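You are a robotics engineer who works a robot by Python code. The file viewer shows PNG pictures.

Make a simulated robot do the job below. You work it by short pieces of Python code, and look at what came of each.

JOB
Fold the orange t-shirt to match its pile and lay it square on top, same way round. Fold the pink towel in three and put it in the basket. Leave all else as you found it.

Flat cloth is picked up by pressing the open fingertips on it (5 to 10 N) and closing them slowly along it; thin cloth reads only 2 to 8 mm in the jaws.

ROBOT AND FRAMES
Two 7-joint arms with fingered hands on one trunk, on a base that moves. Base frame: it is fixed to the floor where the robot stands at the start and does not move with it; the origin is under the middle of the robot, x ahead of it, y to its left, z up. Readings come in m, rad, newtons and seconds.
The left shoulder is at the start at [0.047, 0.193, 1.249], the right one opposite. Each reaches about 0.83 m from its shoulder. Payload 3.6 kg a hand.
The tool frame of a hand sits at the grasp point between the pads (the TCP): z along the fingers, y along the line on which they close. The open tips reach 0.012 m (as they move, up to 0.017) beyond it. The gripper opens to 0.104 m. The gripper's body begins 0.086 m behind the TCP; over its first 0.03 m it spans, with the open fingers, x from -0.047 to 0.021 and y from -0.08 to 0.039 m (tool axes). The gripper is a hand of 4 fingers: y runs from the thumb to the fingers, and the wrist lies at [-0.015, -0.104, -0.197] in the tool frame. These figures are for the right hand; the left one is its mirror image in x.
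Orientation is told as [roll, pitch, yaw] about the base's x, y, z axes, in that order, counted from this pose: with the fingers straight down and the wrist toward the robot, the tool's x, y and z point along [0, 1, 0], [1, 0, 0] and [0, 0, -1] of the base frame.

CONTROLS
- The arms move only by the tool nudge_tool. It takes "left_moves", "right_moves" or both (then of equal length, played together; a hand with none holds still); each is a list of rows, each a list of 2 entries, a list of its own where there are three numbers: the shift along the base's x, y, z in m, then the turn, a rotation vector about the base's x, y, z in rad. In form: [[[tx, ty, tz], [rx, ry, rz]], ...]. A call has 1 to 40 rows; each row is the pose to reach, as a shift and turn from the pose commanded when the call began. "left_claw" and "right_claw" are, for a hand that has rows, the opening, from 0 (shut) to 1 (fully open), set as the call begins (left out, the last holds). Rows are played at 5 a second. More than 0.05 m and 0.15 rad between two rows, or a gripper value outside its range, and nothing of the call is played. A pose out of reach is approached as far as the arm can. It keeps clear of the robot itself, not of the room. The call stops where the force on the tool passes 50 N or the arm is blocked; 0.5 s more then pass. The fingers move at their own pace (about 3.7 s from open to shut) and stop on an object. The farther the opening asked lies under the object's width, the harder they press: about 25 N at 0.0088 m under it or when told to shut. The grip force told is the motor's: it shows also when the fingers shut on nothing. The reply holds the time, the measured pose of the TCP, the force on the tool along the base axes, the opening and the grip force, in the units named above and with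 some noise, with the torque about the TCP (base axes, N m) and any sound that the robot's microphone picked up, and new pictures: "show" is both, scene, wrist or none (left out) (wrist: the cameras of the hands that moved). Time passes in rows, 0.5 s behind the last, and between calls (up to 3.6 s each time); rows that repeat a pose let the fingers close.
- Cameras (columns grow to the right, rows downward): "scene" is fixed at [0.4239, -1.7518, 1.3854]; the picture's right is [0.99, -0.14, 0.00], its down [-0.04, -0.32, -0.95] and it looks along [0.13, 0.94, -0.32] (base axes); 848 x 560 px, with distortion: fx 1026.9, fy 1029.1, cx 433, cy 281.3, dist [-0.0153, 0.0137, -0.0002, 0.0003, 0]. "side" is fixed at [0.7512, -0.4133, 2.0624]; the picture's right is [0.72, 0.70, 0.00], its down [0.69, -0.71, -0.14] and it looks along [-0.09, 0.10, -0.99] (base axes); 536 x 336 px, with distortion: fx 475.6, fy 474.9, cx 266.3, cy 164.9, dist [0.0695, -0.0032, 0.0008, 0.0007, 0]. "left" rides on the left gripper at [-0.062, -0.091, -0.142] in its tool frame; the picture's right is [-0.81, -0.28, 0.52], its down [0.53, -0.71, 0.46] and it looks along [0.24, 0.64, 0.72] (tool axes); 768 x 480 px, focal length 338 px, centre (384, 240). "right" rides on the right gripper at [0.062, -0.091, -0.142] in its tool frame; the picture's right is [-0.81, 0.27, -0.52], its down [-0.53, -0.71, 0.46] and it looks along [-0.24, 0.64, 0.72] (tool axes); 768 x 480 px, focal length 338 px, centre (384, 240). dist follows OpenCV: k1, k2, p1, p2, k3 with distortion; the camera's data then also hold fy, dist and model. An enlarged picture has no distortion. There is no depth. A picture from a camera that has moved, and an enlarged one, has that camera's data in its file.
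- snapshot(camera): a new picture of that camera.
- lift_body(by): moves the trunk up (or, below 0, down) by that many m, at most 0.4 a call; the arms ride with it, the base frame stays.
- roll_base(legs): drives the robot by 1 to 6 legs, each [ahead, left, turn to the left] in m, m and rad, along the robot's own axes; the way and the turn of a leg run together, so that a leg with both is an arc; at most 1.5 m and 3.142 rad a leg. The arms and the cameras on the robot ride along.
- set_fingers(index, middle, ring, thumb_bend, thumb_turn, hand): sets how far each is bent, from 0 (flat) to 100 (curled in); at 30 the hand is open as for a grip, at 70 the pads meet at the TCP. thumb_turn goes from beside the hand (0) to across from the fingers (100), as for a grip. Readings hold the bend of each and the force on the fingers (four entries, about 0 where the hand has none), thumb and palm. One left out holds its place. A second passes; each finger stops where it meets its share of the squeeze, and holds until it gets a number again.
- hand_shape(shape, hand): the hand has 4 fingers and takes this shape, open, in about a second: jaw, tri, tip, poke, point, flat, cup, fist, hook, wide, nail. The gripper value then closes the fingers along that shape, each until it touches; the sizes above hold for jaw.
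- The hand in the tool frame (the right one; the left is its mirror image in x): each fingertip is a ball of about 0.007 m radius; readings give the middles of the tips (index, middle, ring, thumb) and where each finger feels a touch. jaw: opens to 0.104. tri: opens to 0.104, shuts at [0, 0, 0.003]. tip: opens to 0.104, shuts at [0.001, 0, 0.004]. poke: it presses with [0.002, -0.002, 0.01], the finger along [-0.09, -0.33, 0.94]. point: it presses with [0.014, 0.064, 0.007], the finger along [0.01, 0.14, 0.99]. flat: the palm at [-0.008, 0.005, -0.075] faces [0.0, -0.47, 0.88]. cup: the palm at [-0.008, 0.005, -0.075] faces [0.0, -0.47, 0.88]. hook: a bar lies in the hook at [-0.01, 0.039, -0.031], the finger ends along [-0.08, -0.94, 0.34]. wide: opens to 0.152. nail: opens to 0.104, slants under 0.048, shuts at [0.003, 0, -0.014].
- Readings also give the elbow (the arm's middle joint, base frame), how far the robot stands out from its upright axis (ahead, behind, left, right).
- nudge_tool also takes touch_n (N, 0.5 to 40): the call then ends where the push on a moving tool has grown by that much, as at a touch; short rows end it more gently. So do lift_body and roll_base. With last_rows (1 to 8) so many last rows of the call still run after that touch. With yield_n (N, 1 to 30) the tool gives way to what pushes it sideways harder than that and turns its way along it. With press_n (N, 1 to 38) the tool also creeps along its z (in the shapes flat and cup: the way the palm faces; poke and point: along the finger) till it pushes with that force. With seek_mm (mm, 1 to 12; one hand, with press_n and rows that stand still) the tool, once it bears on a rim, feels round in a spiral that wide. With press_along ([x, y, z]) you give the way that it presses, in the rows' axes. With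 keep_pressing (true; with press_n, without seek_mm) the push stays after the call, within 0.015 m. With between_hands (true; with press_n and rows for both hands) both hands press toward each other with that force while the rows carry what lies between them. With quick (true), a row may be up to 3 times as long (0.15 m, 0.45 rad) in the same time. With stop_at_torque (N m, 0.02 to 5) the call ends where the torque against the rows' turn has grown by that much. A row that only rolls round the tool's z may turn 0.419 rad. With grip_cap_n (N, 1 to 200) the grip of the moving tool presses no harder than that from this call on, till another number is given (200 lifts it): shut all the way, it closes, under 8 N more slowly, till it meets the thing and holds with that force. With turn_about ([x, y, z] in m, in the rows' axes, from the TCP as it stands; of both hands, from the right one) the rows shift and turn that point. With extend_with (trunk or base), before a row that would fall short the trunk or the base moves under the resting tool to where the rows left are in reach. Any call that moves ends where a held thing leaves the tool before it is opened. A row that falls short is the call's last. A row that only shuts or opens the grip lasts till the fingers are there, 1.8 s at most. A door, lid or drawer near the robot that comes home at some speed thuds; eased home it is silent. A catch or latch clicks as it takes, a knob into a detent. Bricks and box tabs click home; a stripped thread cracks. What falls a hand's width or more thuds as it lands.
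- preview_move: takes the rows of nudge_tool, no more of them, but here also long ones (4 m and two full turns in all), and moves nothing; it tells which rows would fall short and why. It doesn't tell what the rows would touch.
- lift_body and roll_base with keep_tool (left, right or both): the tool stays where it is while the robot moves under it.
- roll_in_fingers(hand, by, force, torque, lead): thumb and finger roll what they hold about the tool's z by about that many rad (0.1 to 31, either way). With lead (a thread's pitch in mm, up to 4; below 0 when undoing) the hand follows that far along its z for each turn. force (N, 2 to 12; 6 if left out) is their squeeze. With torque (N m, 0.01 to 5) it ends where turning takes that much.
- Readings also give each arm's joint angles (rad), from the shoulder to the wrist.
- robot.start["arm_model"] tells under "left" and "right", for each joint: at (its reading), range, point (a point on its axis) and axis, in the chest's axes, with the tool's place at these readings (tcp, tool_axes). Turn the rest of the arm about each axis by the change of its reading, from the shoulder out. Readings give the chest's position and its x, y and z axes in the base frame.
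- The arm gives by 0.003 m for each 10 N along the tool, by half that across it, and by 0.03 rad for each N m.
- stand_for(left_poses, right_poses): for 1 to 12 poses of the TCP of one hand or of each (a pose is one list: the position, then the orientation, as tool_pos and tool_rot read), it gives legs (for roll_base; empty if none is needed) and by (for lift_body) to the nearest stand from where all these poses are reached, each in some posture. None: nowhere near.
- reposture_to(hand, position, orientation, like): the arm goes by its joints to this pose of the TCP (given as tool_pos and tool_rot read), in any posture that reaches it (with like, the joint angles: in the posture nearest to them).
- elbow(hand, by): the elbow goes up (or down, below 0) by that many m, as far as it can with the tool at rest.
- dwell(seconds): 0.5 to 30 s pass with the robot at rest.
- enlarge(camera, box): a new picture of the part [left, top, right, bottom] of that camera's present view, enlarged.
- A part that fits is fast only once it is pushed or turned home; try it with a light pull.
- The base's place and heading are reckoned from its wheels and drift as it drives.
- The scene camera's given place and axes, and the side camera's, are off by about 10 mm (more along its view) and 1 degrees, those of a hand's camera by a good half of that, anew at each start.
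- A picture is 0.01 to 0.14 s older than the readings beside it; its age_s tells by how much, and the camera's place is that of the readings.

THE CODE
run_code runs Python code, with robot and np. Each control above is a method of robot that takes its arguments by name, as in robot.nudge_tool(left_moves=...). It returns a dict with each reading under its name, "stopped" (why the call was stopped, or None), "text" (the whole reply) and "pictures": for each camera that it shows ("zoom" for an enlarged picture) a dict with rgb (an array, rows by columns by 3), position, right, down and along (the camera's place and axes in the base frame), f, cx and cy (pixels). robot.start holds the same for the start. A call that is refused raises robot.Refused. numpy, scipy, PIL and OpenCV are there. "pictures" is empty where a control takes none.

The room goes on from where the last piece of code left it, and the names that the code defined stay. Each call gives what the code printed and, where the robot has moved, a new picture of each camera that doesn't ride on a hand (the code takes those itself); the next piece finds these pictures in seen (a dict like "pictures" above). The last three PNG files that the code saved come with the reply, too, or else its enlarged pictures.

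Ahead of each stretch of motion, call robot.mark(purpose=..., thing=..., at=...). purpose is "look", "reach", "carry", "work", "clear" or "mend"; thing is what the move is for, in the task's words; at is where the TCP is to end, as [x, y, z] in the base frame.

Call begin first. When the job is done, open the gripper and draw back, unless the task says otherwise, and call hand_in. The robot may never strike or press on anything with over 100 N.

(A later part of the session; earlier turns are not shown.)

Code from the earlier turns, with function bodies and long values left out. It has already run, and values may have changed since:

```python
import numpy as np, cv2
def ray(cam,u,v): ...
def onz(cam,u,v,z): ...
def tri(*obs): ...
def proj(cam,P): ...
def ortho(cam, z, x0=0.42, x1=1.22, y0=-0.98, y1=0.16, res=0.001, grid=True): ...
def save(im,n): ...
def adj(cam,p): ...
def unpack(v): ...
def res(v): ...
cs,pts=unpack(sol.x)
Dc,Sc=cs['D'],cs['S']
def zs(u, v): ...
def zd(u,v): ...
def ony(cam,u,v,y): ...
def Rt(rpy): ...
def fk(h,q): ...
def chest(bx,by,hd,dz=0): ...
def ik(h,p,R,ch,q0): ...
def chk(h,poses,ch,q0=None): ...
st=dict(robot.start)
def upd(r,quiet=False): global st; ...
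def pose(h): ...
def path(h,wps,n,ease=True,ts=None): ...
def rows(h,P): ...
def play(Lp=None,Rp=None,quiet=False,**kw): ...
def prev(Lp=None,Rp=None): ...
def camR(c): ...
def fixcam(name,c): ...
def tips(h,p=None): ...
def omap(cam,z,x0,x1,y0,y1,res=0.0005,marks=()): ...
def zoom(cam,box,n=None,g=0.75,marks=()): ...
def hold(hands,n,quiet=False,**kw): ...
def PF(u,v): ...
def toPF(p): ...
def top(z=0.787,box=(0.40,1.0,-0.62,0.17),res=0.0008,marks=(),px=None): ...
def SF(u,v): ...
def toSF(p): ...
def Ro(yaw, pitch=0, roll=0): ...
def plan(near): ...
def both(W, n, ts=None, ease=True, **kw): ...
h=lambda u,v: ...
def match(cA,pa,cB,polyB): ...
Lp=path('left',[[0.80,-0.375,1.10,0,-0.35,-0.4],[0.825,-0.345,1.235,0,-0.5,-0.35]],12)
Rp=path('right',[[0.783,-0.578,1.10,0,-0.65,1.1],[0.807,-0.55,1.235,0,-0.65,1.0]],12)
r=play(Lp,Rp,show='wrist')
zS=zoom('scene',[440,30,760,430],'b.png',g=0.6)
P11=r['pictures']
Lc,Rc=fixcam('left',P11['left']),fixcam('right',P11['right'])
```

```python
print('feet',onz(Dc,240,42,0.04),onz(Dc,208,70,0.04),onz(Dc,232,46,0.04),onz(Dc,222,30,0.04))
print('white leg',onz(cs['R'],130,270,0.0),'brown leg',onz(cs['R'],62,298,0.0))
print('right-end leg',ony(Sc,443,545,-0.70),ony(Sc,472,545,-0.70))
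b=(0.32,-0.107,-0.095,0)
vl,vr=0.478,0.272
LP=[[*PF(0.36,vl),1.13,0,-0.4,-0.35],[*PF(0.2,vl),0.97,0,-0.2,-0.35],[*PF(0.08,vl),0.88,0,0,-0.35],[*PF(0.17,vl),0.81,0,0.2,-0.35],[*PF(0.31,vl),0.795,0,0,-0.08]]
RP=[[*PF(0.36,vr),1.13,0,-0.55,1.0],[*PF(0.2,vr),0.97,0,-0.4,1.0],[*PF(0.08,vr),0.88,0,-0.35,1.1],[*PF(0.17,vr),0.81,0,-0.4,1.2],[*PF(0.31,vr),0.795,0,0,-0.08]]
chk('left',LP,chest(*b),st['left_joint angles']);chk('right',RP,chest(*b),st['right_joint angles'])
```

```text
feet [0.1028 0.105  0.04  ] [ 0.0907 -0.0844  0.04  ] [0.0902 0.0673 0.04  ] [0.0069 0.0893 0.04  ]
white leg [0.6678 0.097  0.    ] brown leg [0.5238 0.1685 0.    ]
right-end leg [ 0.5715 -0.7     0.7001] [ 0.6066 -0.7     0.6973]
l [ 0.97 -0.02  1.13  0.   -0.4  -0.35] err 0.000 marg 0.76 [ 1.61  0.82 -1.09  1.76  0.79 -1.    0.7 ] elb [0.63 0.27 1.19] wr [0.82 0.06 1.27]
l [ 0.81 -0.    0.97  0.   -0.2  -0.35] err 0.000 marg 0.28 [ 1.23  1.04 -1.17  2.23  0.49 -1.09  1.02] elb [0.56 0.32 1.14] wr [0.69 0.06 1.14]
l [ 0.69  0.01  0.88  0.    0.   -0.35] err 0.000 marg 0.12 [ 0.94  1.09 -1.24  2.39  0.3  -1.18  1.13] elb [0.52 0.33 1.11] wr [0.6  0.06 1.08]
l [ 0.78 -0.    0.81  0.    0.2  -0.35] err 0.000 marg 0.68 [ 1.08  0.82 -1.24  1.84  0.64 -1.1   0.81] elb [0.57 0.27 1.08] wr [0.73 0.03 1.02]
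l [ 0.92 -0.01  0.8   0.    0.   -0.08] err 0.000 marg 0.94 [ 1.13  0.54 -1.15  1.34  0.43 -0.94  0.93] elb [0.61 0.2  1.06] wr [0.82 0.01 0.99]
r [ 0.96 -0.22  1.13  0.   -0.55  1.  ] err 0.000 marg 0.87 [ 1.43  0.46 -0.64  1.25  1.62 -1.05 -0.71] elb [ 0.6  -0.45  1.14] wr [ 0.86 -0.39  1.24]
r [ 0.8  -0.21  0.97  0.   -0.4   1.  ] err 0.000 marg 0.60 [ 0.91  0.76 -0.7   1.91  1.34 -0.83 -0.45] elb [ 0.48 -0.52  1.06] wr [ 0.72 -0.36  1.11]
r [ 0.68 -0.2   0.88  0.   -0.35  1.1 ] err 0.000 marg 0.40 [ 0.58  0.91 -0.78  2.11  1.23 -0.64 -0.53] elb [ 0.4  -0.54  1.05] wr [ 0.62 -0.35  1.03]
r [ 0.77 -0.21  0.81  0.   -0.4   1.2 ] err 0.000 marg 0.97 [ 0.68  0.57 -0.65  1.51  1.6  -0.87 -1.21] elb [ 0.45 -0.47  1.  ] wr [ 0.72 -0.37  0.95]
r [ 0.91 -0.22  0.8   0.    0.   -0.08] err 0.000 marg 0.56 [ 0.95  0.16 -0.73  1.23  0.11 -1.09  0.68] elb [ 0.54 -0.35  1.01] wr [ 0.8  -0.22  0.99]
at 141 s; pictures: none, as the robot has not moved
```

```python
robot.mark(purpose='carry',thing='pink towel',at=[*PF(0.10,vr),0.90])
r=upd(robot.roll_base(legs=[[0.0,0.335,0.0]]));print(r['robot x, y, heading'],toPF(pose('left')),toPF(pose('right')))
W=[(0.34,1.20,-0.45,-0.6),(0.395,1.145,-0.42,-0.58),(0.375,1.118,-0.4,-0.55),(0.325,1.088,-0.35,-0.52),(0.265,1.04,-0.3,-0.48),(0.185,0.968,-0.2,-0.42),(0.105,0.902,-0.1,-0.36)]
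Lp=path('left',[[*PF(u,vl),z,0,p1,-0.35] for u,z,p1,p2 in W],28);Rp=path('right',[[*PF(u,vr),z,0,p2,1.0] for u,z,p1,p2 in W],28)
prev(Lp,Rp)
r=play(Lp,Rp,show='wrist');print(r['right_elbow'])
save(np.vstack([r['pictures']['left']['rgb'],r['pictures']['right']['rgb']]),'a.png')
zS=zoom('scene',[420,190,660,360],'b.png',g=0.6)
save(top(0.79,box=(0.55,1.1,-0.42,0.15),res=0.0007),'c.png')
```

```text
t 144.4 stopped None
  left [0.8593, -0.0145, 1.2348] [0.0, -0.501, -0.351] F [0.1, 0.4, -0.3] w 0.0 gf 11.9 ff [0.0, 0.0, 0.0, 0.1, 0.1, 0.0]
  right [0.8422, -0.2189, 1.2352] [0.002, -0.653, 0.998] F [0.1, 0.1, -0.4] w 0.0 gf 11.9 ff [0.1, 0.1, 0.1, 0.0, 0.0, 0.1]
[0.3216, -0.1162, -0.098] [0.247  0.4707] [0.2463 0.2656]
every row is in reach
left fingertips at the last pose, as now bent (base frame): [[0.722, -0.006, 0.898], [0.729, 0.011, 0.898], [0.728, 0.029, 0.902], [0.711, 0.005, 0.897]]
right fingertips at the last pose, as now bent (base frame): [[0.699, -0.193, 0.899], [0.711, -0.208, 0.9], [0.724, -0.217, 0.902], [0.698, -0.206, 0.896]]
t 150.8 stopped None
  left [0.7181, 0.0025, 0.902] [-0.004, -0.098, -0.346] F [-0.3, -0.1, -0.2] w 0.0 gf 11.4 ff [0.0, 0.1, 0.0, 0.0, 0.0, 0.1]
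  right [0.7014, -0.2029, 0.9022] [0.004, -0.361, 1.0] F [-0.1, 0.0, -0.4] w 0.0 gf 11.5 ff [0.1, 0.1, 0.1, 0.0, 0.0, 0.1]
   ["left joints allow a turn about the tool's z of: [4.538, -1.571]", "right joints allow a turn about the tool's z of: [1.571, -4.538]"]
[0.411, -0.548, 1.049]
at 151 s; pictures: scene, side, a.png, b.png, c.png
```

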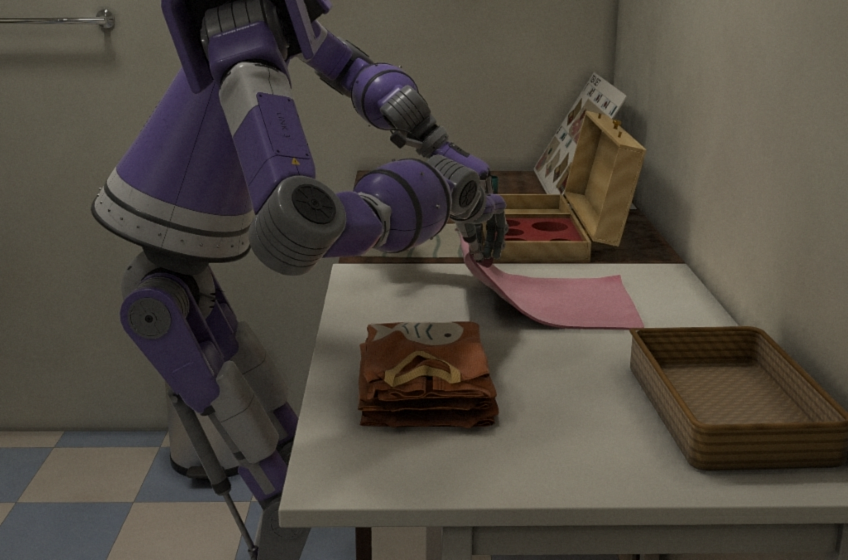

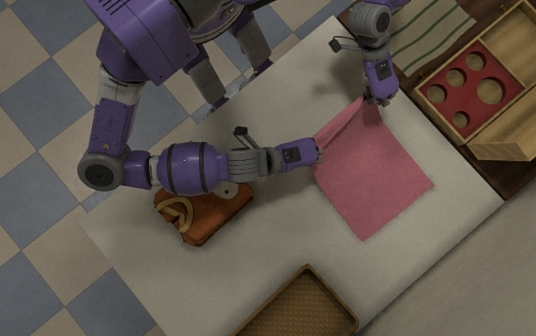

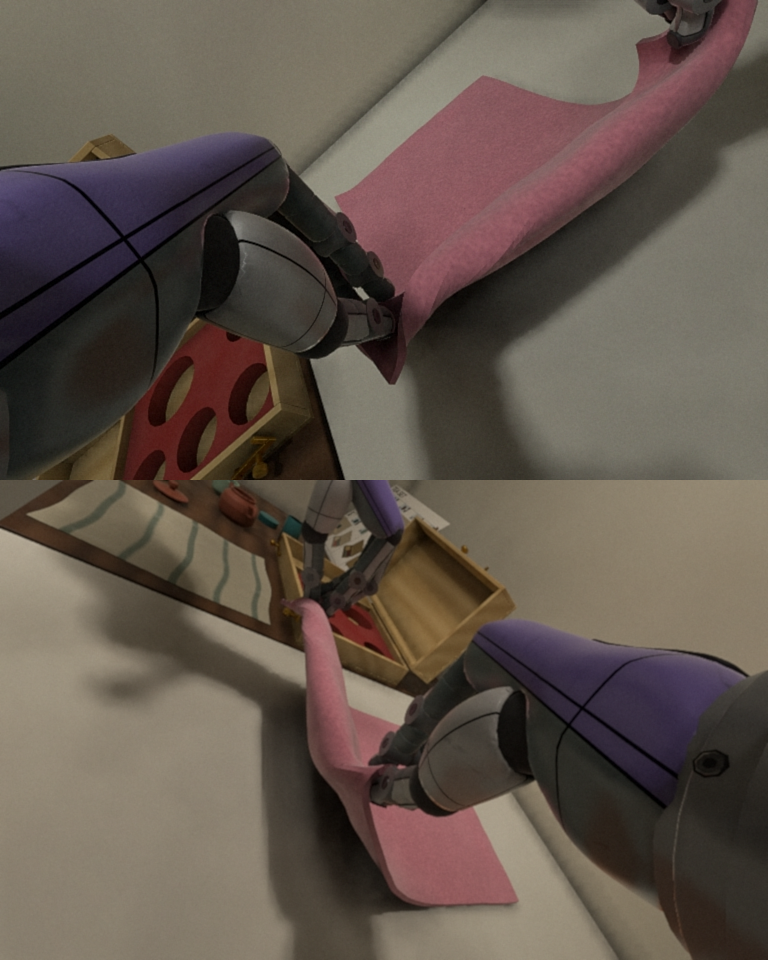

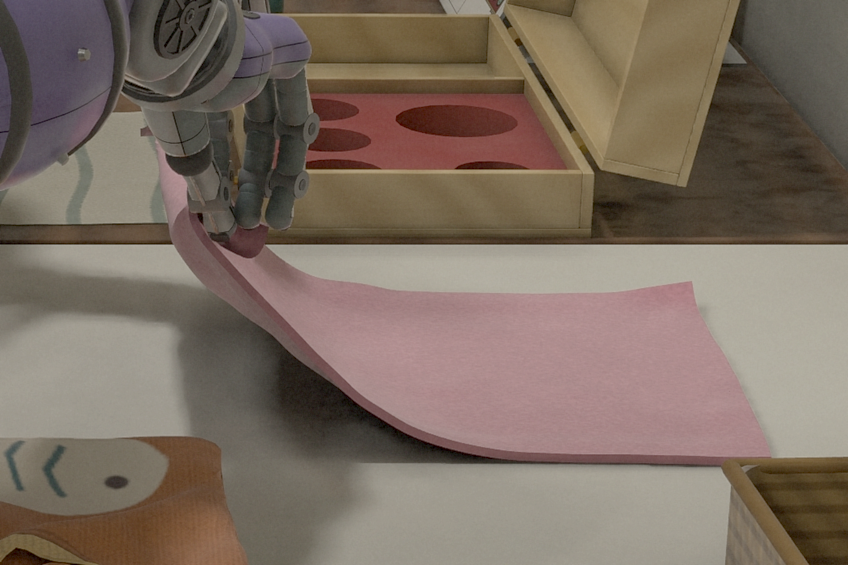

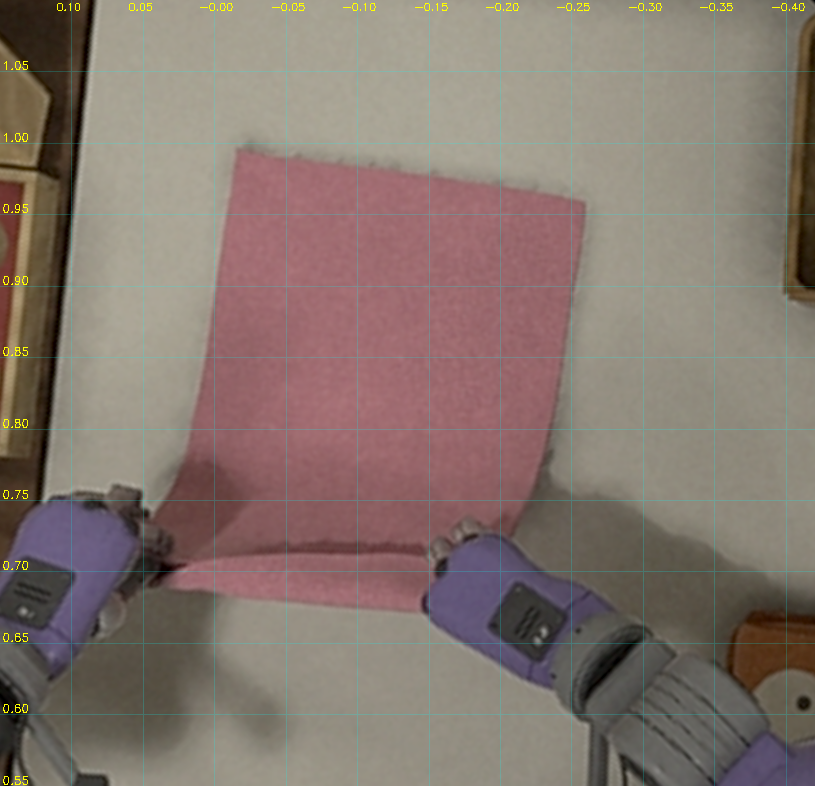

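```python
Cc,Dd=np.array([0.958,-0.259]),np.array([0.994,-0.016]);F=(Cc+Dd)/2;bT=(Dd-Cc)/np.linalg.norm(Dd-Cc);aT=np.array([-bT[1],bT[0]]);tT=np.arctan2(-aT[1],-aT[0]);print(tT)
def TF(s,l): return F+s*aT+l*bT
def toTF(p): d=np.array(p)[:2]-F;return np.array([d@aT,d@bT])
def onl(cam,u,v,l):
    o,d=ray(cam,u,v);n=np.r_[bT,0];return o+d*((np.r_[TF(0,l),0]-o)@n)/(d@n)
E=[onl(zS,u,v,l) for u,v,l in[(771,460,-0.123),(640,459,-0.123),(520,457,-0.123),(470,449,-0.123),(420,433,-0.123),(350,393,-0.123),(280,320,-0.122),(200,226,-0.12)]]
print(np.array(E),np.sum(np.linalg.norm(np.diff(E,axis=0),axis=1)))
P12=r['pictures'];Lc,Rc=fixcam('left',P12['left']),fixcam('right',P12['right'])
print(tri((Lc,637,42),(zS,267,227)),tips('right'),toTF(pose('left')),toTF(pose('right')))
print('C by right cam',onz(Rc,517,423,0.786),'by left cam',onz(Lc,483,76,0.786),onz(Lc,335,197,0.79))
```

```text
-0.1470783553884026
[[ 0.9601 -0.2595  0.7898]
 [ 0.8974 -0.2502  0.7896]
 [ 0.8399 -0.2417  0.79  ]
 [ 0.8158 -0.2381  0.7939]
 [ 0.7915 -0.2345  0.8019]
 [ 0.7574 -0.2295  0.8222]
 [ 0.7233 -0.2234  0.8587]
 [ 0.6849 -0.2157  0.9049]] 0.32287427070490793
(array([ 0.7208, -0.1943,  0.8959]), [0.001, 0.001]) [[ 0.6997 -0.1938  0.9   ]
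 [ 0.7107 -0.2087  0.8999]
 [ 0.724  -0.2171  0.9018]
 [ 0.6983 -0.2063  0.8964]] [0.2756 0.1007] [ 0.2621 -0.1049]
C by right cam [ 0.9593 -0.2626  0.786 ] by left cam [ 0.9611 -0.2658  0.786 ] [ 1.0084 -0.0232  0.79  ]
at 151 s; pictures: none, as the robot has not moved
```

```python
robot.mark(purpose='work',thing='pink towel',at=[*TF(0.169,-0.106),0.812])
WL=[(0.245,0.893,0.0),(0.212,0.868,0.15),(0.187,0.838,0.3),(0.175,0.812,0.4)]
WR=[(0.238,0.893,-0.34,1.03),(0.206,0.868,-0.32,1.1),(0.181,0.838,-0.3,1.17),(0.169,0.812,-0.3,1.2)]
Lp=path('left',[[*TF(s,0.102),z,0,p,-0.35] for s,z,p in WL],12);Rp=path('right',[[*TF(s,-0.106),z,0,p,y] for s,z,p,y in WR],12)
prev(Lp,Rp)
r=play(Lp,Rp,show='wrist');print(r['right_elbow'])
save(np.vstack([r['pictures']['left']['rgb'],r['pictures']['right']['rgb']]),'a.png')
zS=zoom('scene',[440,220,660,360],'b.png',g=0.6)
save(top(0.795,box=(0.55,1.1,-0.42,0.15),res=0.0007),'c.png')
```

```text
every row is in reach
left fingertips at the last pose, as now bent (base frame): [[0.819, -0.019, 0.805], [0.826, -0.001, 0.806], [0.828, 0.016, 0.812], [0.809, -0.007, 0.812]]
right fingertips at the last pose, as now bent (base frame): [[0.789, -0.209, 0.808], [0.804, -0.221, 0.81], [0.819, -0.227, 0.812], [0.791, -0.222, 0.806]]
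t 153.8 stopped None
  left [0.818, -0.0116, 0.8127] [0.002, 0.4, -0.358] F [0.0, -0.4, -0.1] w 0.0 gf 12.0 ff [0.0, 0.1, 0.0, 0.1, 0.1, 0.0]
  right [0.7933, -0.2173, 0.8121] [-0.005, -0.295, 1.201] F [-0.1, 0.7, -0.2] w 0.0 gf 11.8 ff [0.1, 0.0, 0.1, 0.0, 0.0, 0.0]
   ["left joints allow a turn about the tool's z of: [1.396, -1.92]", "right joints allow a turn about the tool's z of: [2.967, -2.269]"]
[0.49, -0.485, 1.025]
at 154 s; pictures: scene, side, a.png, b.png, c.png
```

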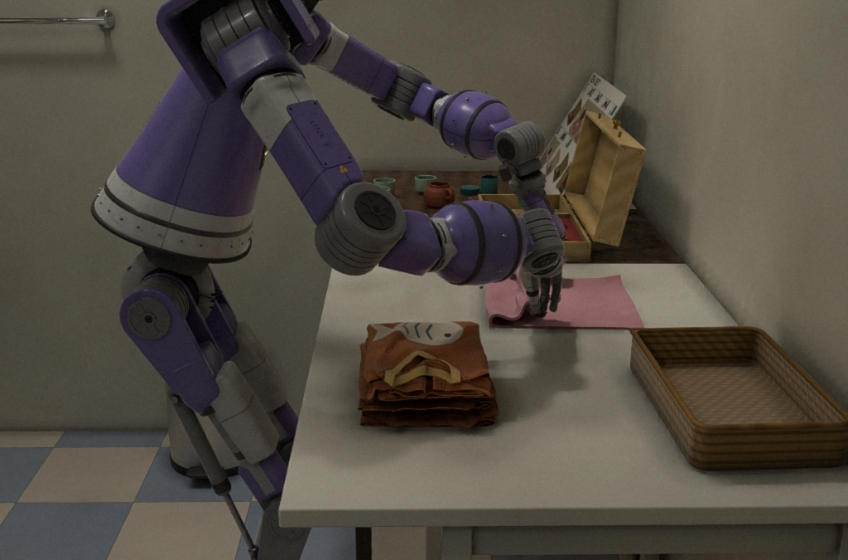

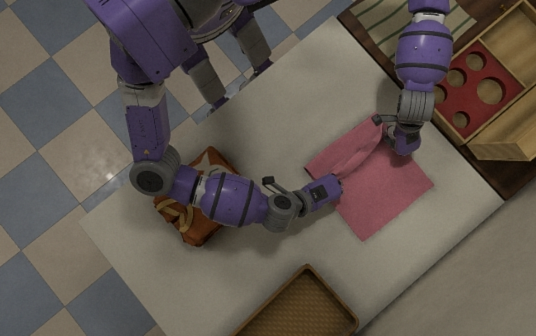

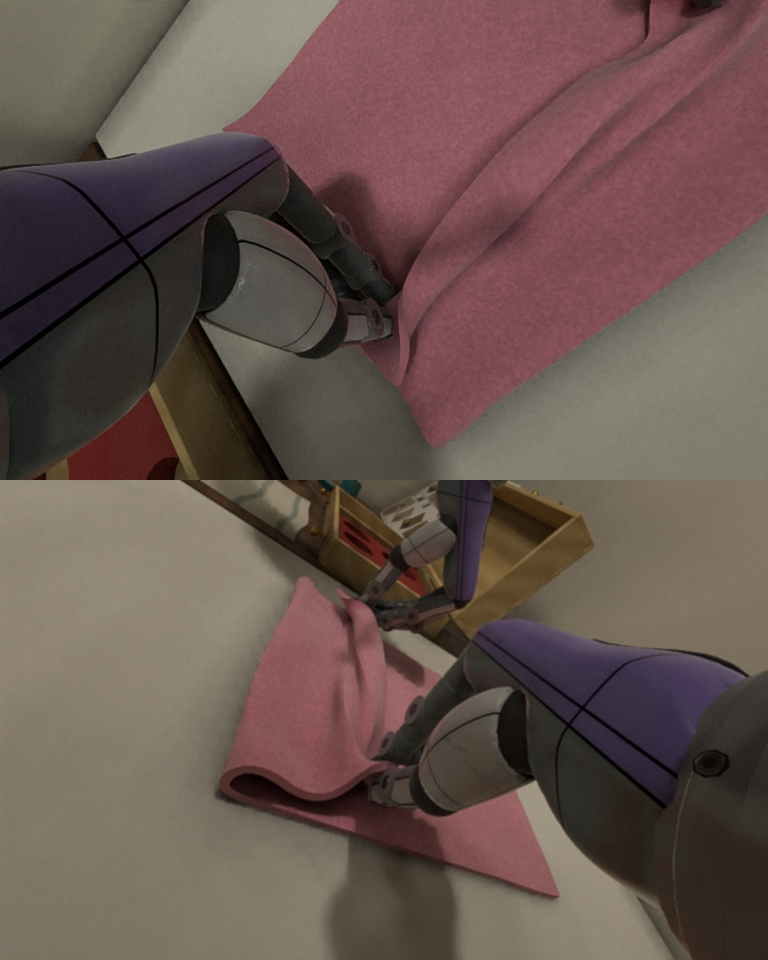

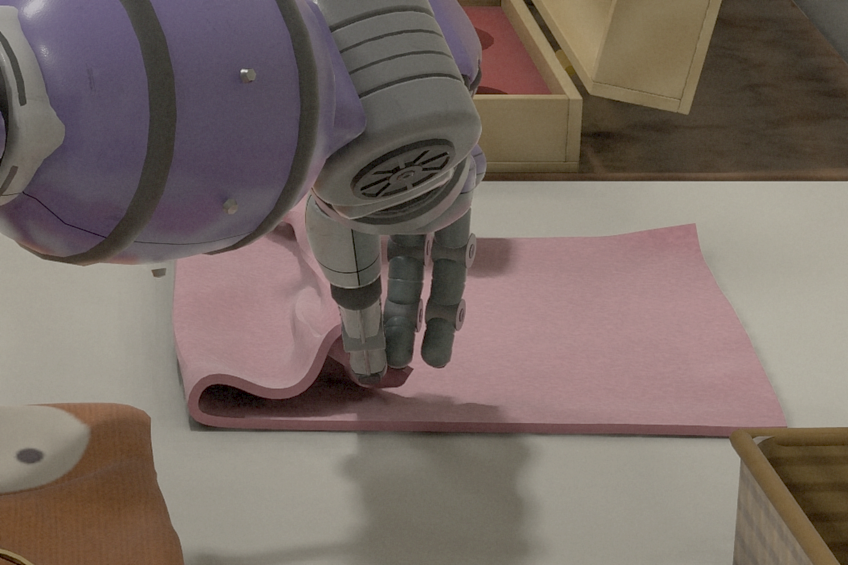

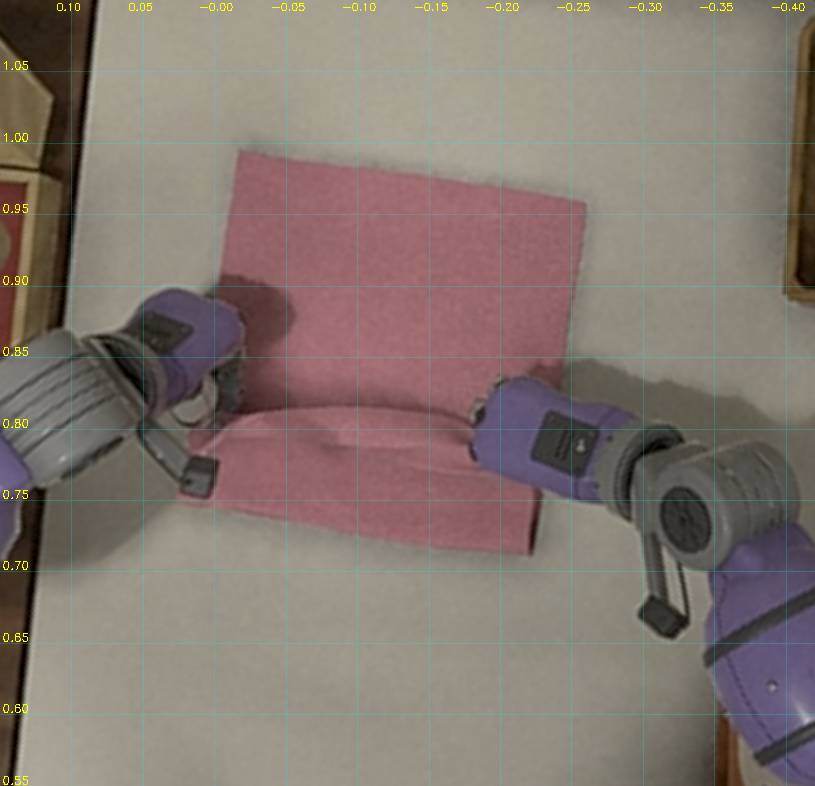

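```python
robot.mark(purpose='clear',thing='pink towel',at=[*TF(0.13,-0.14),0.85])
WL=[(0.168,0.102,0.812,0.4),(0.152,0.104,0.815,0.38),(0.128,0.106,0.828,0.28),(0.10,0.104,0.865,0.1)]
WR=[(0.163,-0.107,0.810,-0.3,1.2),(0.160,-0.122,0.811,-0.3,1.2),(0.152,-0.145,0.826,-0.25,1.15),(0.13,-0.145,0.865,-0.15,0.9)]
ts=[0,2,5,8,11]
Lp=path('left',[[*TF(s,l),z,0,p,-0.35] for s,l,z,p in WL],11,ts=ts,ease=False);Rp=path('right',[[*TF(s,l),z,0,p,y] for s,l,z,p,y in WR],11,ts=ts,ease=False)
r=play(Lp,Rp,left_claw=0.25,right_claw=0.25,show='wrist');print(r['right_elbow'])
save(np.vstack([r['pictures']['left']['rgb'],r['pictures']['right']['rgb']]),'a.png')
zS=zoom('scene',[440,220,660,360],'b.png',g=0.6)
save(top(0.795,box=(0.55,1.1,-0.42,0.15),res=0.0007),'c.png')
```

```text
t 156.5 stopped None
  left [0.8927, -0.0194, 0.8647] [0.0, 0.096, -0.347] F [-0.2, 0.0, -0.6] w 0.0288 gf 0.0 ff [0.0, 0.0, 0.0, 0.0, 0.0, 0.0]
  right [0.826, -0.2625, 0.8647] [0.0, -0.155, 0.897] F [-0.2, 0.5, -0.6] w 0.0267 gf 0.0 ff [0.0, 0.0, 0.0, 0.1, 0.1, 0.1]
   ["left joints allow a turn about the tool's z of: [1.396, -2.094]", "right joints allow a turn about the tool's z of: [2.793, -2.618]"]
[0.501, -0.515, 1.06]
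at 158 s; pictures: scene, side, a.png, b.png, c.png
```

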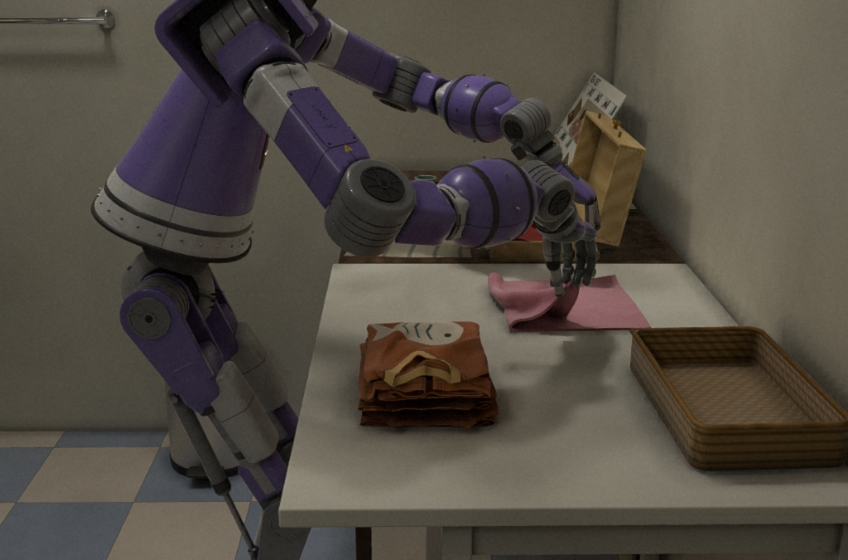

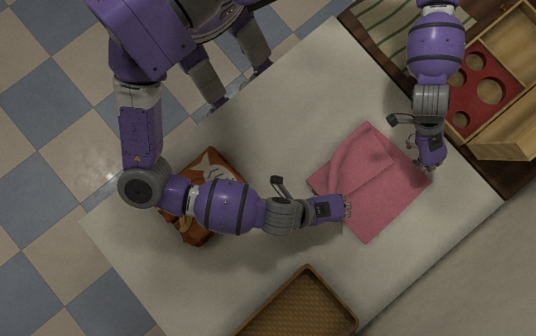

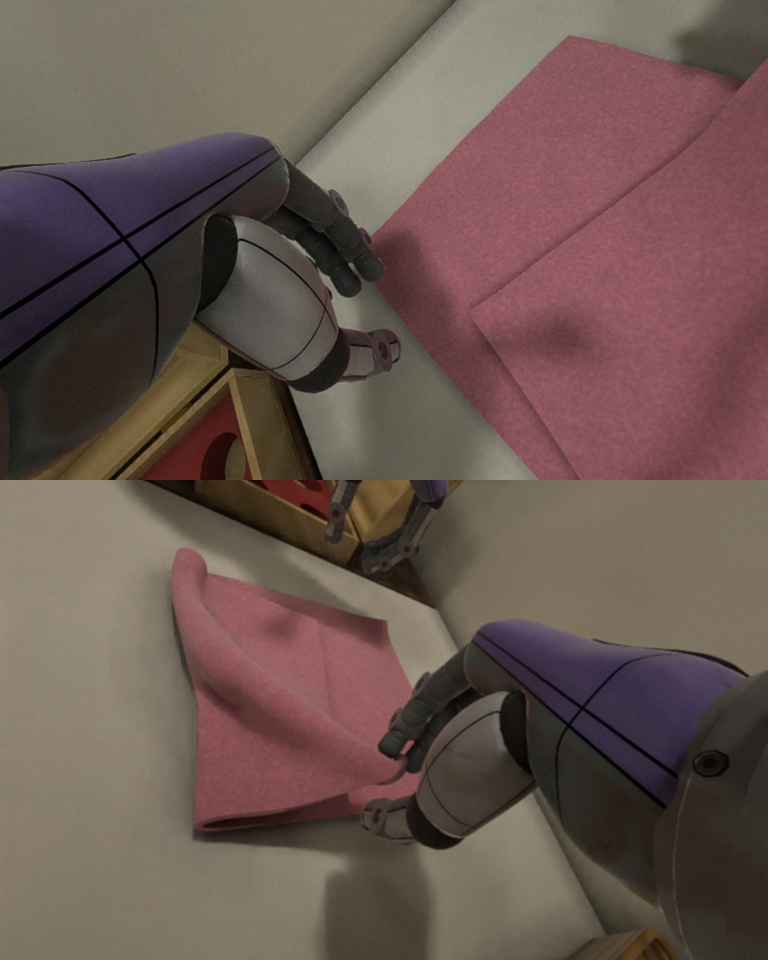

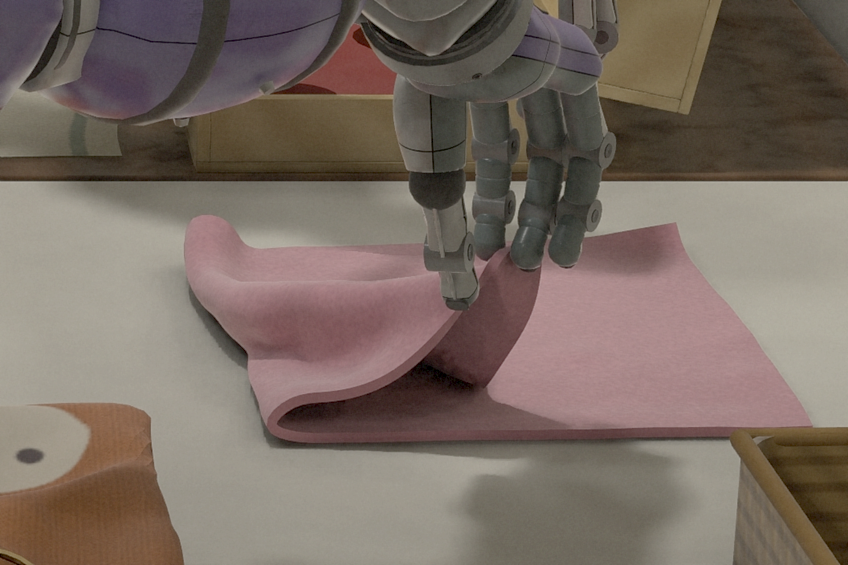

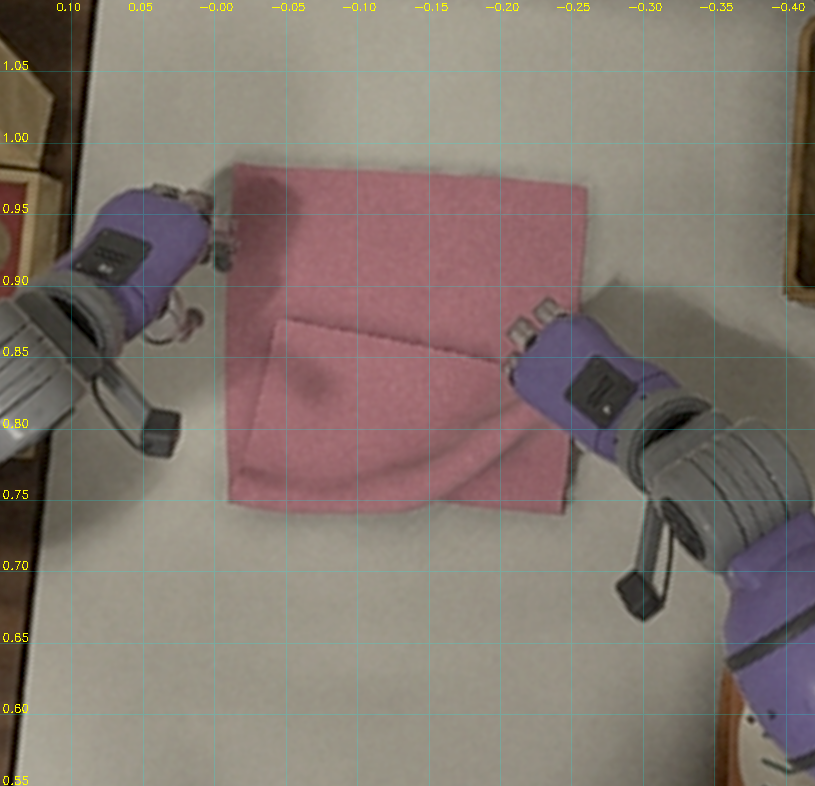

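```python
print(r['right_fingertips'],r['right_bend'],tips('right'))
zR=zoom('right',[320,220,470,350],'a.png',g=0.55)
zS=zoom('scene',[535,255,605,325],'b.png',g=0.55)
s=robot.snapshot(camera='left');
zD=zoom('side',[290,110,440,250],'c.png',g=0.55)
```

```text
[[0.006, 0.0191, 0.0036], [-0.0109, 0.0194, 0.004], [-0.0279, 0.0196, -0.0002], [-0.0002, -0.0212, 0.0031]] [61.0, 61.0, 60.0, 60.0, 100.0] [[ 0.8334 -0.2436  0.8641]
 [ 0.8469 -0.2538  0.8637]
 [ 0.8599 -0.2648  0.8679]
 [ 0.8134 -0.2786  0.8584]]
at 158 s; pictures: a.png, b.png, c.png
```

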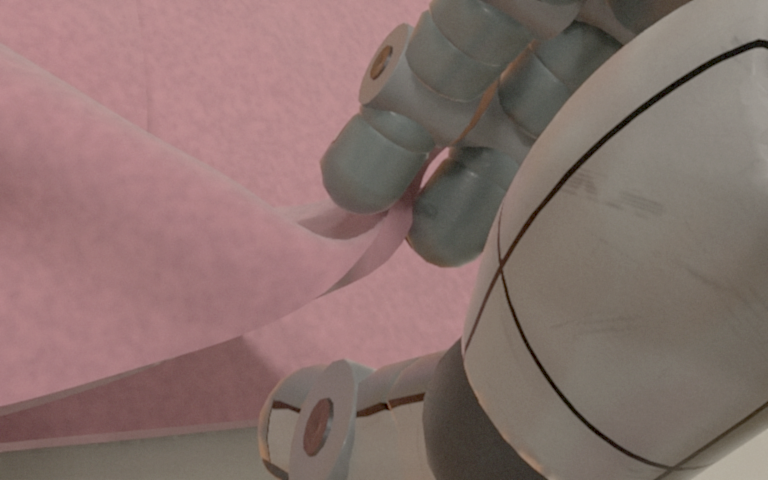

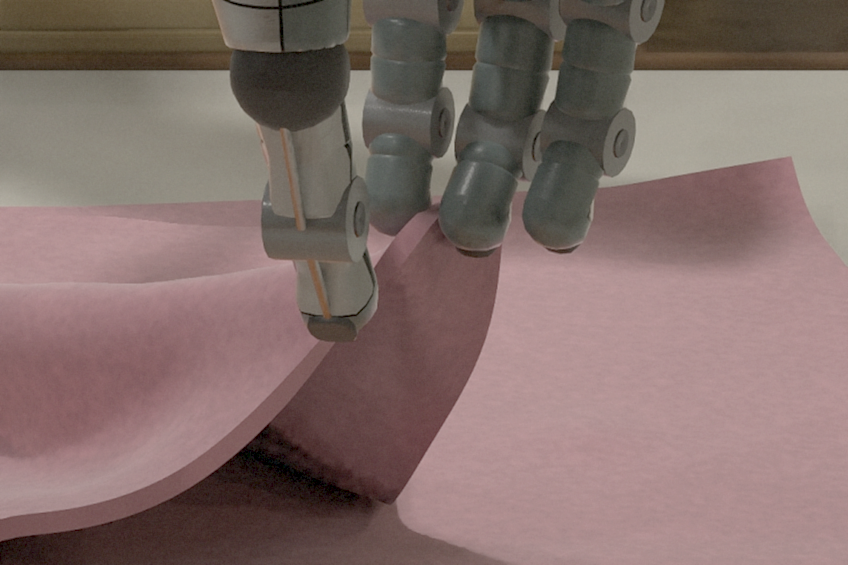

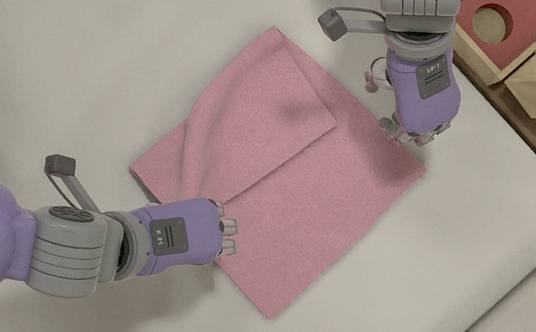

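```python
Lc=fixcam('left',s['pictures']['left'])
A=onz(Lc,472,312,0.791);print('A',A,'edge',onz(Lc,700,132,0.791),'left edge flap',onz(Lc,580,479,0.792),'bottom left',onz(Lc,530,479,0.786),onz(Lc,378,288,0.786),'C',onz(Lc,570,36,0.786))
A2=onz(zD,336,127,0.795);print('A side',A2,'D',onz(zD,426,170,0.793),'C',onz(zD,270,318,0.79),'NL',onz(zD,275,26,0.80),'NR',onz(zD,130,168,0.795))
yS=-1.0;dS=np.array([np.cos(yS),np.sin(yS)])
thumb=(A[:2]+A2[:2])/2+np.array([-0.021,-0.019]);g=thumb+0.030*dS;print(g)
robot.mark(purpose='mend',thing='pink towel',at=[*g,0.799])
Lp=path('left',[[g[0]+0.002,g[1]+0.012,0.84,0,0.06,-0.85],[*g,0.802,0,0.06,yS]],8)
prev(Lp)
r=play(Lp,left_claw=0.44)
r=hold(['left'],4,press_n=3.5,show='wrist')
zL=zoom('left',[250,160,600,440],'a.png',g=0.55)
zS=zoom('scene',[470,240,660,350],'b.png',g=0.6)
```

```text
A [ 0.8789 -0.0494  0.791 ] edge [ 0.851  -0.2149  0.791 ] left edge flap [ 0.7857 -0.0253  0.792 ] bottom left [ 0.7993 -0.0054  0.786 ] [ 0.9492 -0.0129  0.786 ] C [ 0.9715 -0.2655  0.786 ]
A side [ 0.8799 -0.0482  0.795 ] D [ 0.9864 -0.0138  0.793 ] C [ 0.9703 -0.2582  0.79  ] NL [ 0.7512 -0.0108  0.8   ] NR [ 0.7429 -0.2443  0.795 ]
[ 0.8746 -0.0931]
every row is in reach
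left fingertips at the last pose, as now bent (base frame): [[0.88, -0.113, 0.796], [0.894, -0.103, 0.796], [0.909, -0.095, 0.8], [0.862, -0.074, 0.8]]
t 159.6 stopped None
  left [0.8739, -0.0934, 0.8013] [-0.003, 0.063, -1.002] F [-0.2, 0.3, 0.0] w 0.0451 gf 0.1 ff [0.0, 0.0, 0.0, 0.0, 0.0, 0.0]
  right [0.8262, -0.2626, 0.8649] [0.0, -0.155, 0.901] F [0.0, 0.3, -0.5] w 0.0274 gf 0.1 ff [0.0, 0.0, 0.0, 0.1, 0.0, 0.0]
   ["left joints allow a turn about the tool's z of: [0.873, -2.443]"]
t 160.7 stopped None
  left [0.8741, -0.0934, 0.797] [-0.004, 0.063, -1.0] F [0.0, 0.4, 2.0] w 0.0453 gf 0.1 ff [0.0, 0.0, 0.1, 0.1, 0.0, 0.1]
  right [0.826, -0.2626, 0.8649] [0.0, -0.155, 0.899] F [0.0, 0.1, -0.5] w 0.0274 gf 0.1 ff [0.1, 0.0, 0.0, 0.0, 0.1, 0.0]
   ["left joints allow a turn about the tool's z of: [0.873, -2.443]"]
at 161 s; pictures: scene, side, a.png, b.png
```

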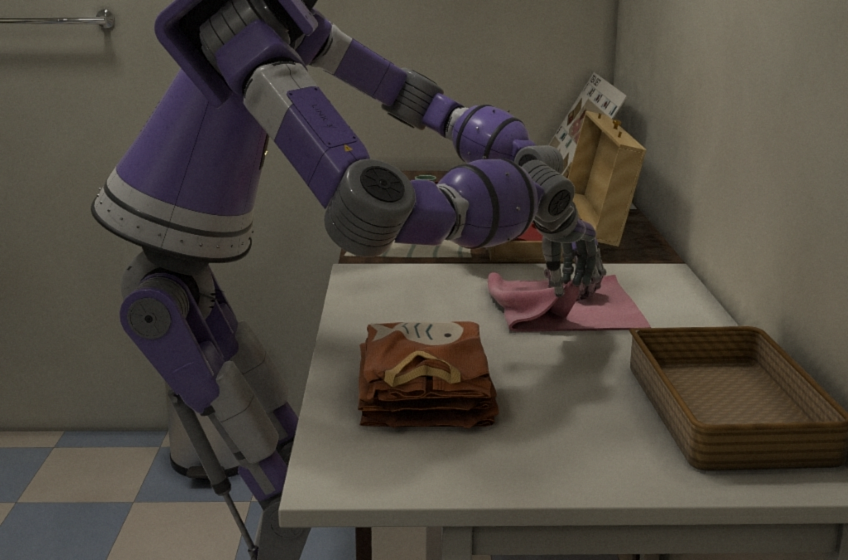

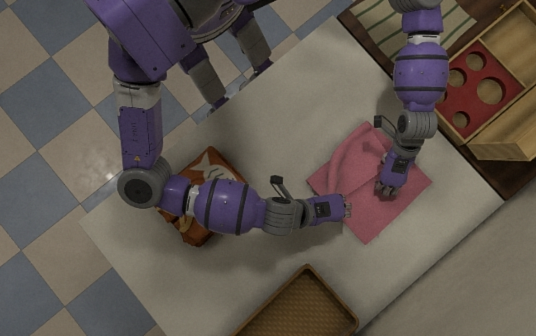

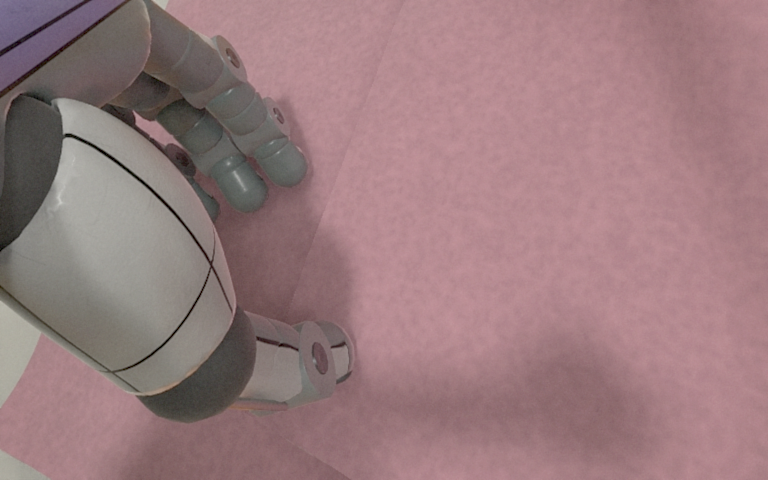

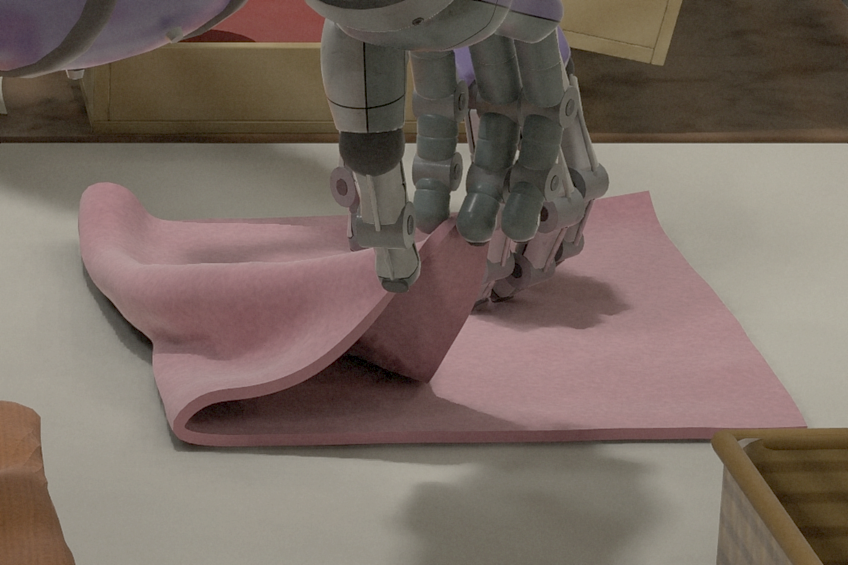

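```python
pl,pr=pose('left'),pose('right')
e=pl[:2]-0.0215*dS
Lp=path('left',[[*e,0.7958,0,0.055,yS]],8,ease=False);Lp[:,2]=0.7958
Rp=path('right',[[pr[0]+0.001,pr[1]-0.005,0.808,0,-0.15,0.9]],8,ease=False)
r=play(Lp,Rp,left_claw=0.85,show='wrist')
save(np.vstack([r['pictures']['left']['rgb'],r['pictures']['right']['rgb']]),'a.png')
zS=zoom('scene',[470,240,660,350],'b.png',g=0.6)
save(top(0.795,box=(0.6,1.1,-0.38,0.12),res=0.0006),'c.png')
```

```text
t 163.0 stopped None
  left [0.8633, -0.0758, 0.797] [0.007, 0.044, -0.998] F [0.3, -1.3, 3.2] w 0.0817 gf 1.0 ff [0.0, 0.1, 0.1, 0.0, 0.0, 0.0]
  right [0.8271, -0.2671, 0.8076] [0.002, -0.15, 0.901] F [-0.1, 0.1, -0.1] w 0.0274 gf 0.0 ff [0.0, 0.0, 0.0, 0.0, 0.0, 0.0]
   ["left joints allow a turn about the tool's z of: [1.047, -2.618]", "right joints allow a turn about the tool's z of: [3.665, -1.571]"]
at 163 s; pictures: scene, side, a.png, b.png, c.png
```

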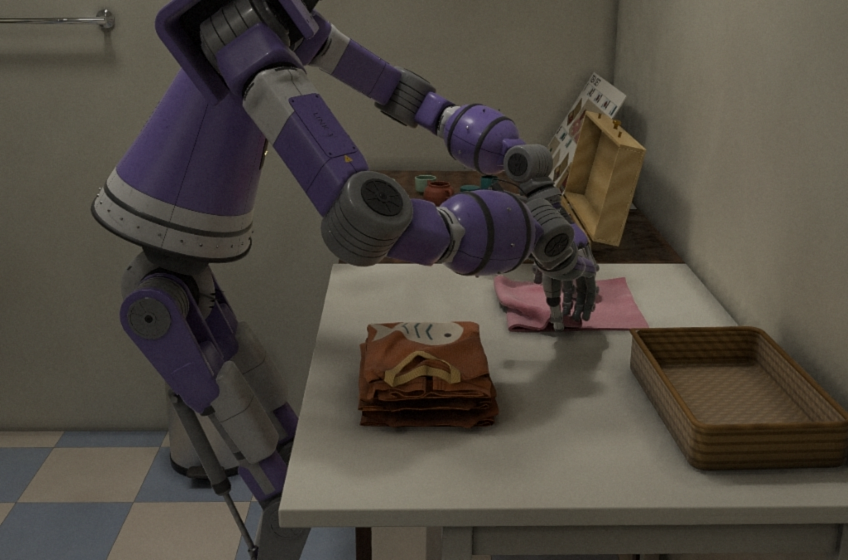

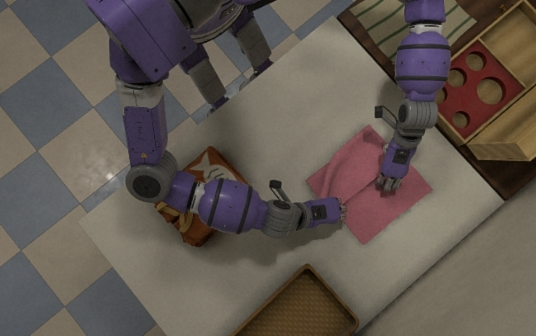

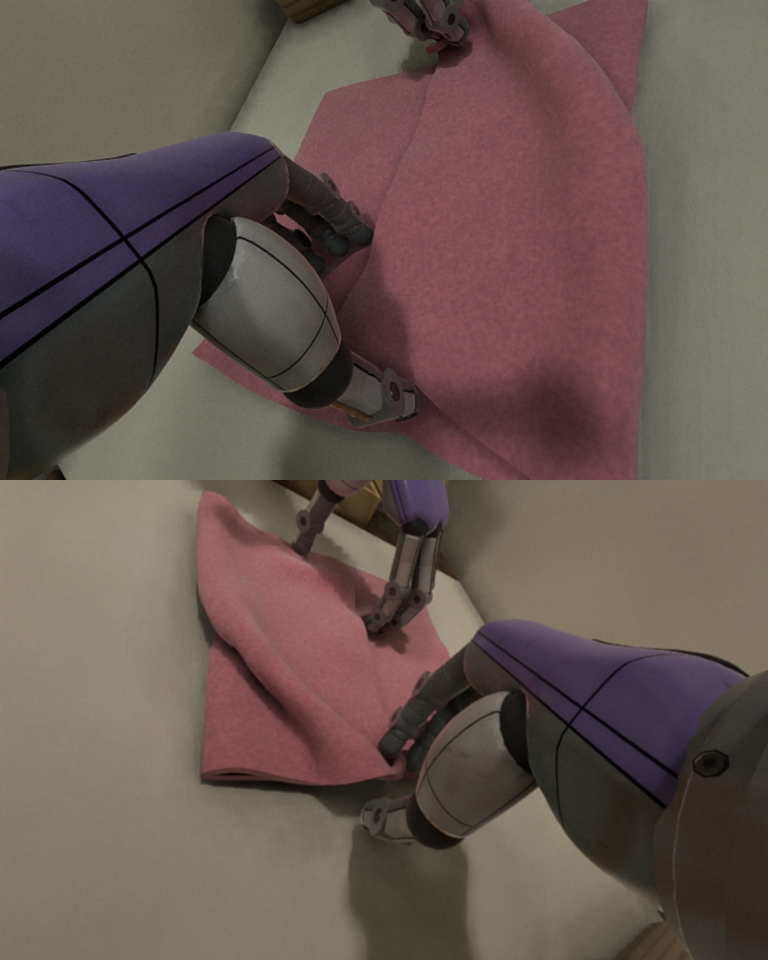

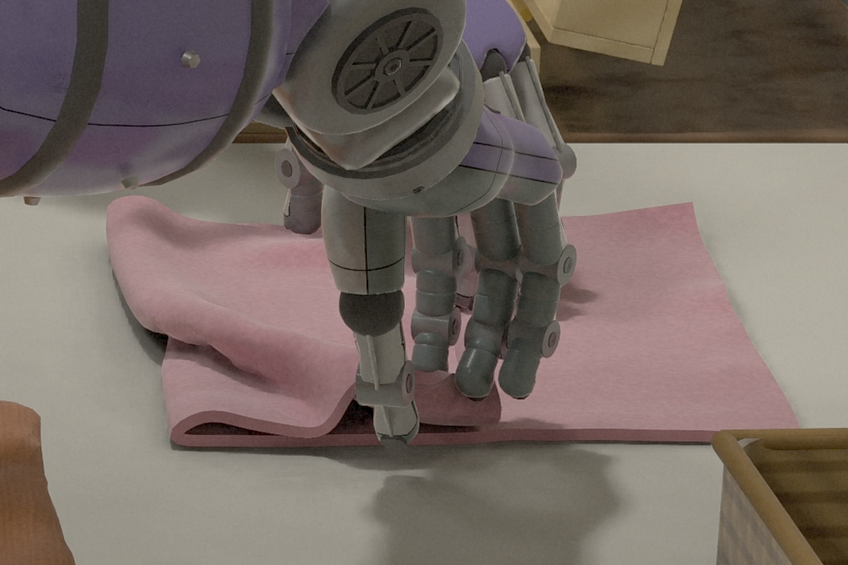

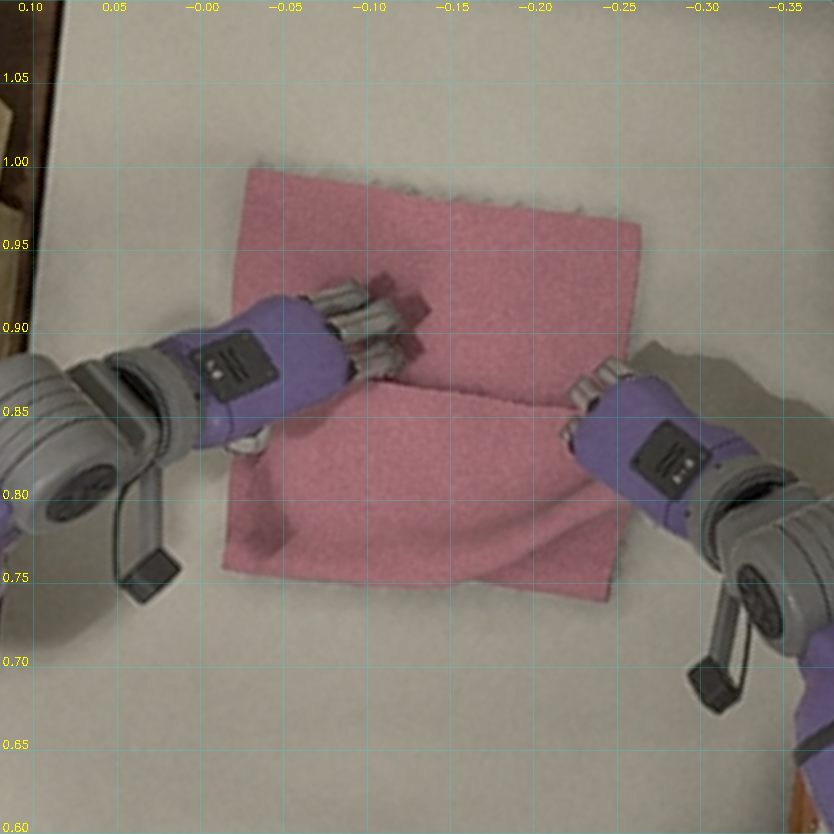

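```python
robot.mark(purpose='mend',thing='pink towel',at=[0.835,-0.275,0.835])
r=upd(robot.set_fingers(index=48,middle=72,ring=72,hand='right'));print(r['right_fingertips'])
pr=pose('right')
r=play(Rp=path('right',[[pr[0]+0.008,pr[1]-0.006,0.838,0,-0.12,0.8]],3),show='wrist')
zR=zoom('right',[190,130,520,400],'a.png',g=0.55)
zS=zoom('scene',[470,240,660,350],'b.png',g=0.6)
```

```text
t 164.5 stopped None
  left [0.8632, -0.0757, 0.797] [0.007, 0.045, -0.998] F [0.3, -1.2, 3.5] w 0.0839 gf 0.6 ff [0.1, 0.1, 0.0, 0.1, 0.0, 0.0]
  right [0.8272, -0.2672, 0.8078] [0.002, -0.15, 0.901] F [-0.3, 0.0, -0.1] w 0.0419 gf 0.1 ff [0.0, 0.1, 0.0, 0.0, 0.1, 0.0]
[[0.0063, 0.0353, 0.0047], [-0.0099, 0.0035, 0.0014], [-0.0263, 0.004, -0.0026], [-0.0002, -0.0212, 0.0031]]
t 166.0 stopped stopped in row 3 (right hand): the held thing left the tool; the commanded pose is now the measured one
  left [0.8633, -0.0758, 0.7975] [0.007, 0.042, -0.998] F [-0.1, -0.7, 1.2] w 0.0837 gf 0.7 ff [0.0, 0.0, 0.0, 0.0, 0.0, 0.1]
  right [0.8352, -0.2734, 0.8376] [0.002, -0.122, 0.798] F [-0.2, 0.3, -0.3] w 0.0421 gf 0.1 ff [0.0, 0.0, 0.0, 0.1, 0.0, 0.1]
   ["right joints allow a turn about the tool's z of: [3.665, -1.745]", 'stopped in row 3 (right hand): the held thing left the tool; the commanded pose is now the measured one']
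at 166 s; pictures: scene, side, a.png, b.png
```

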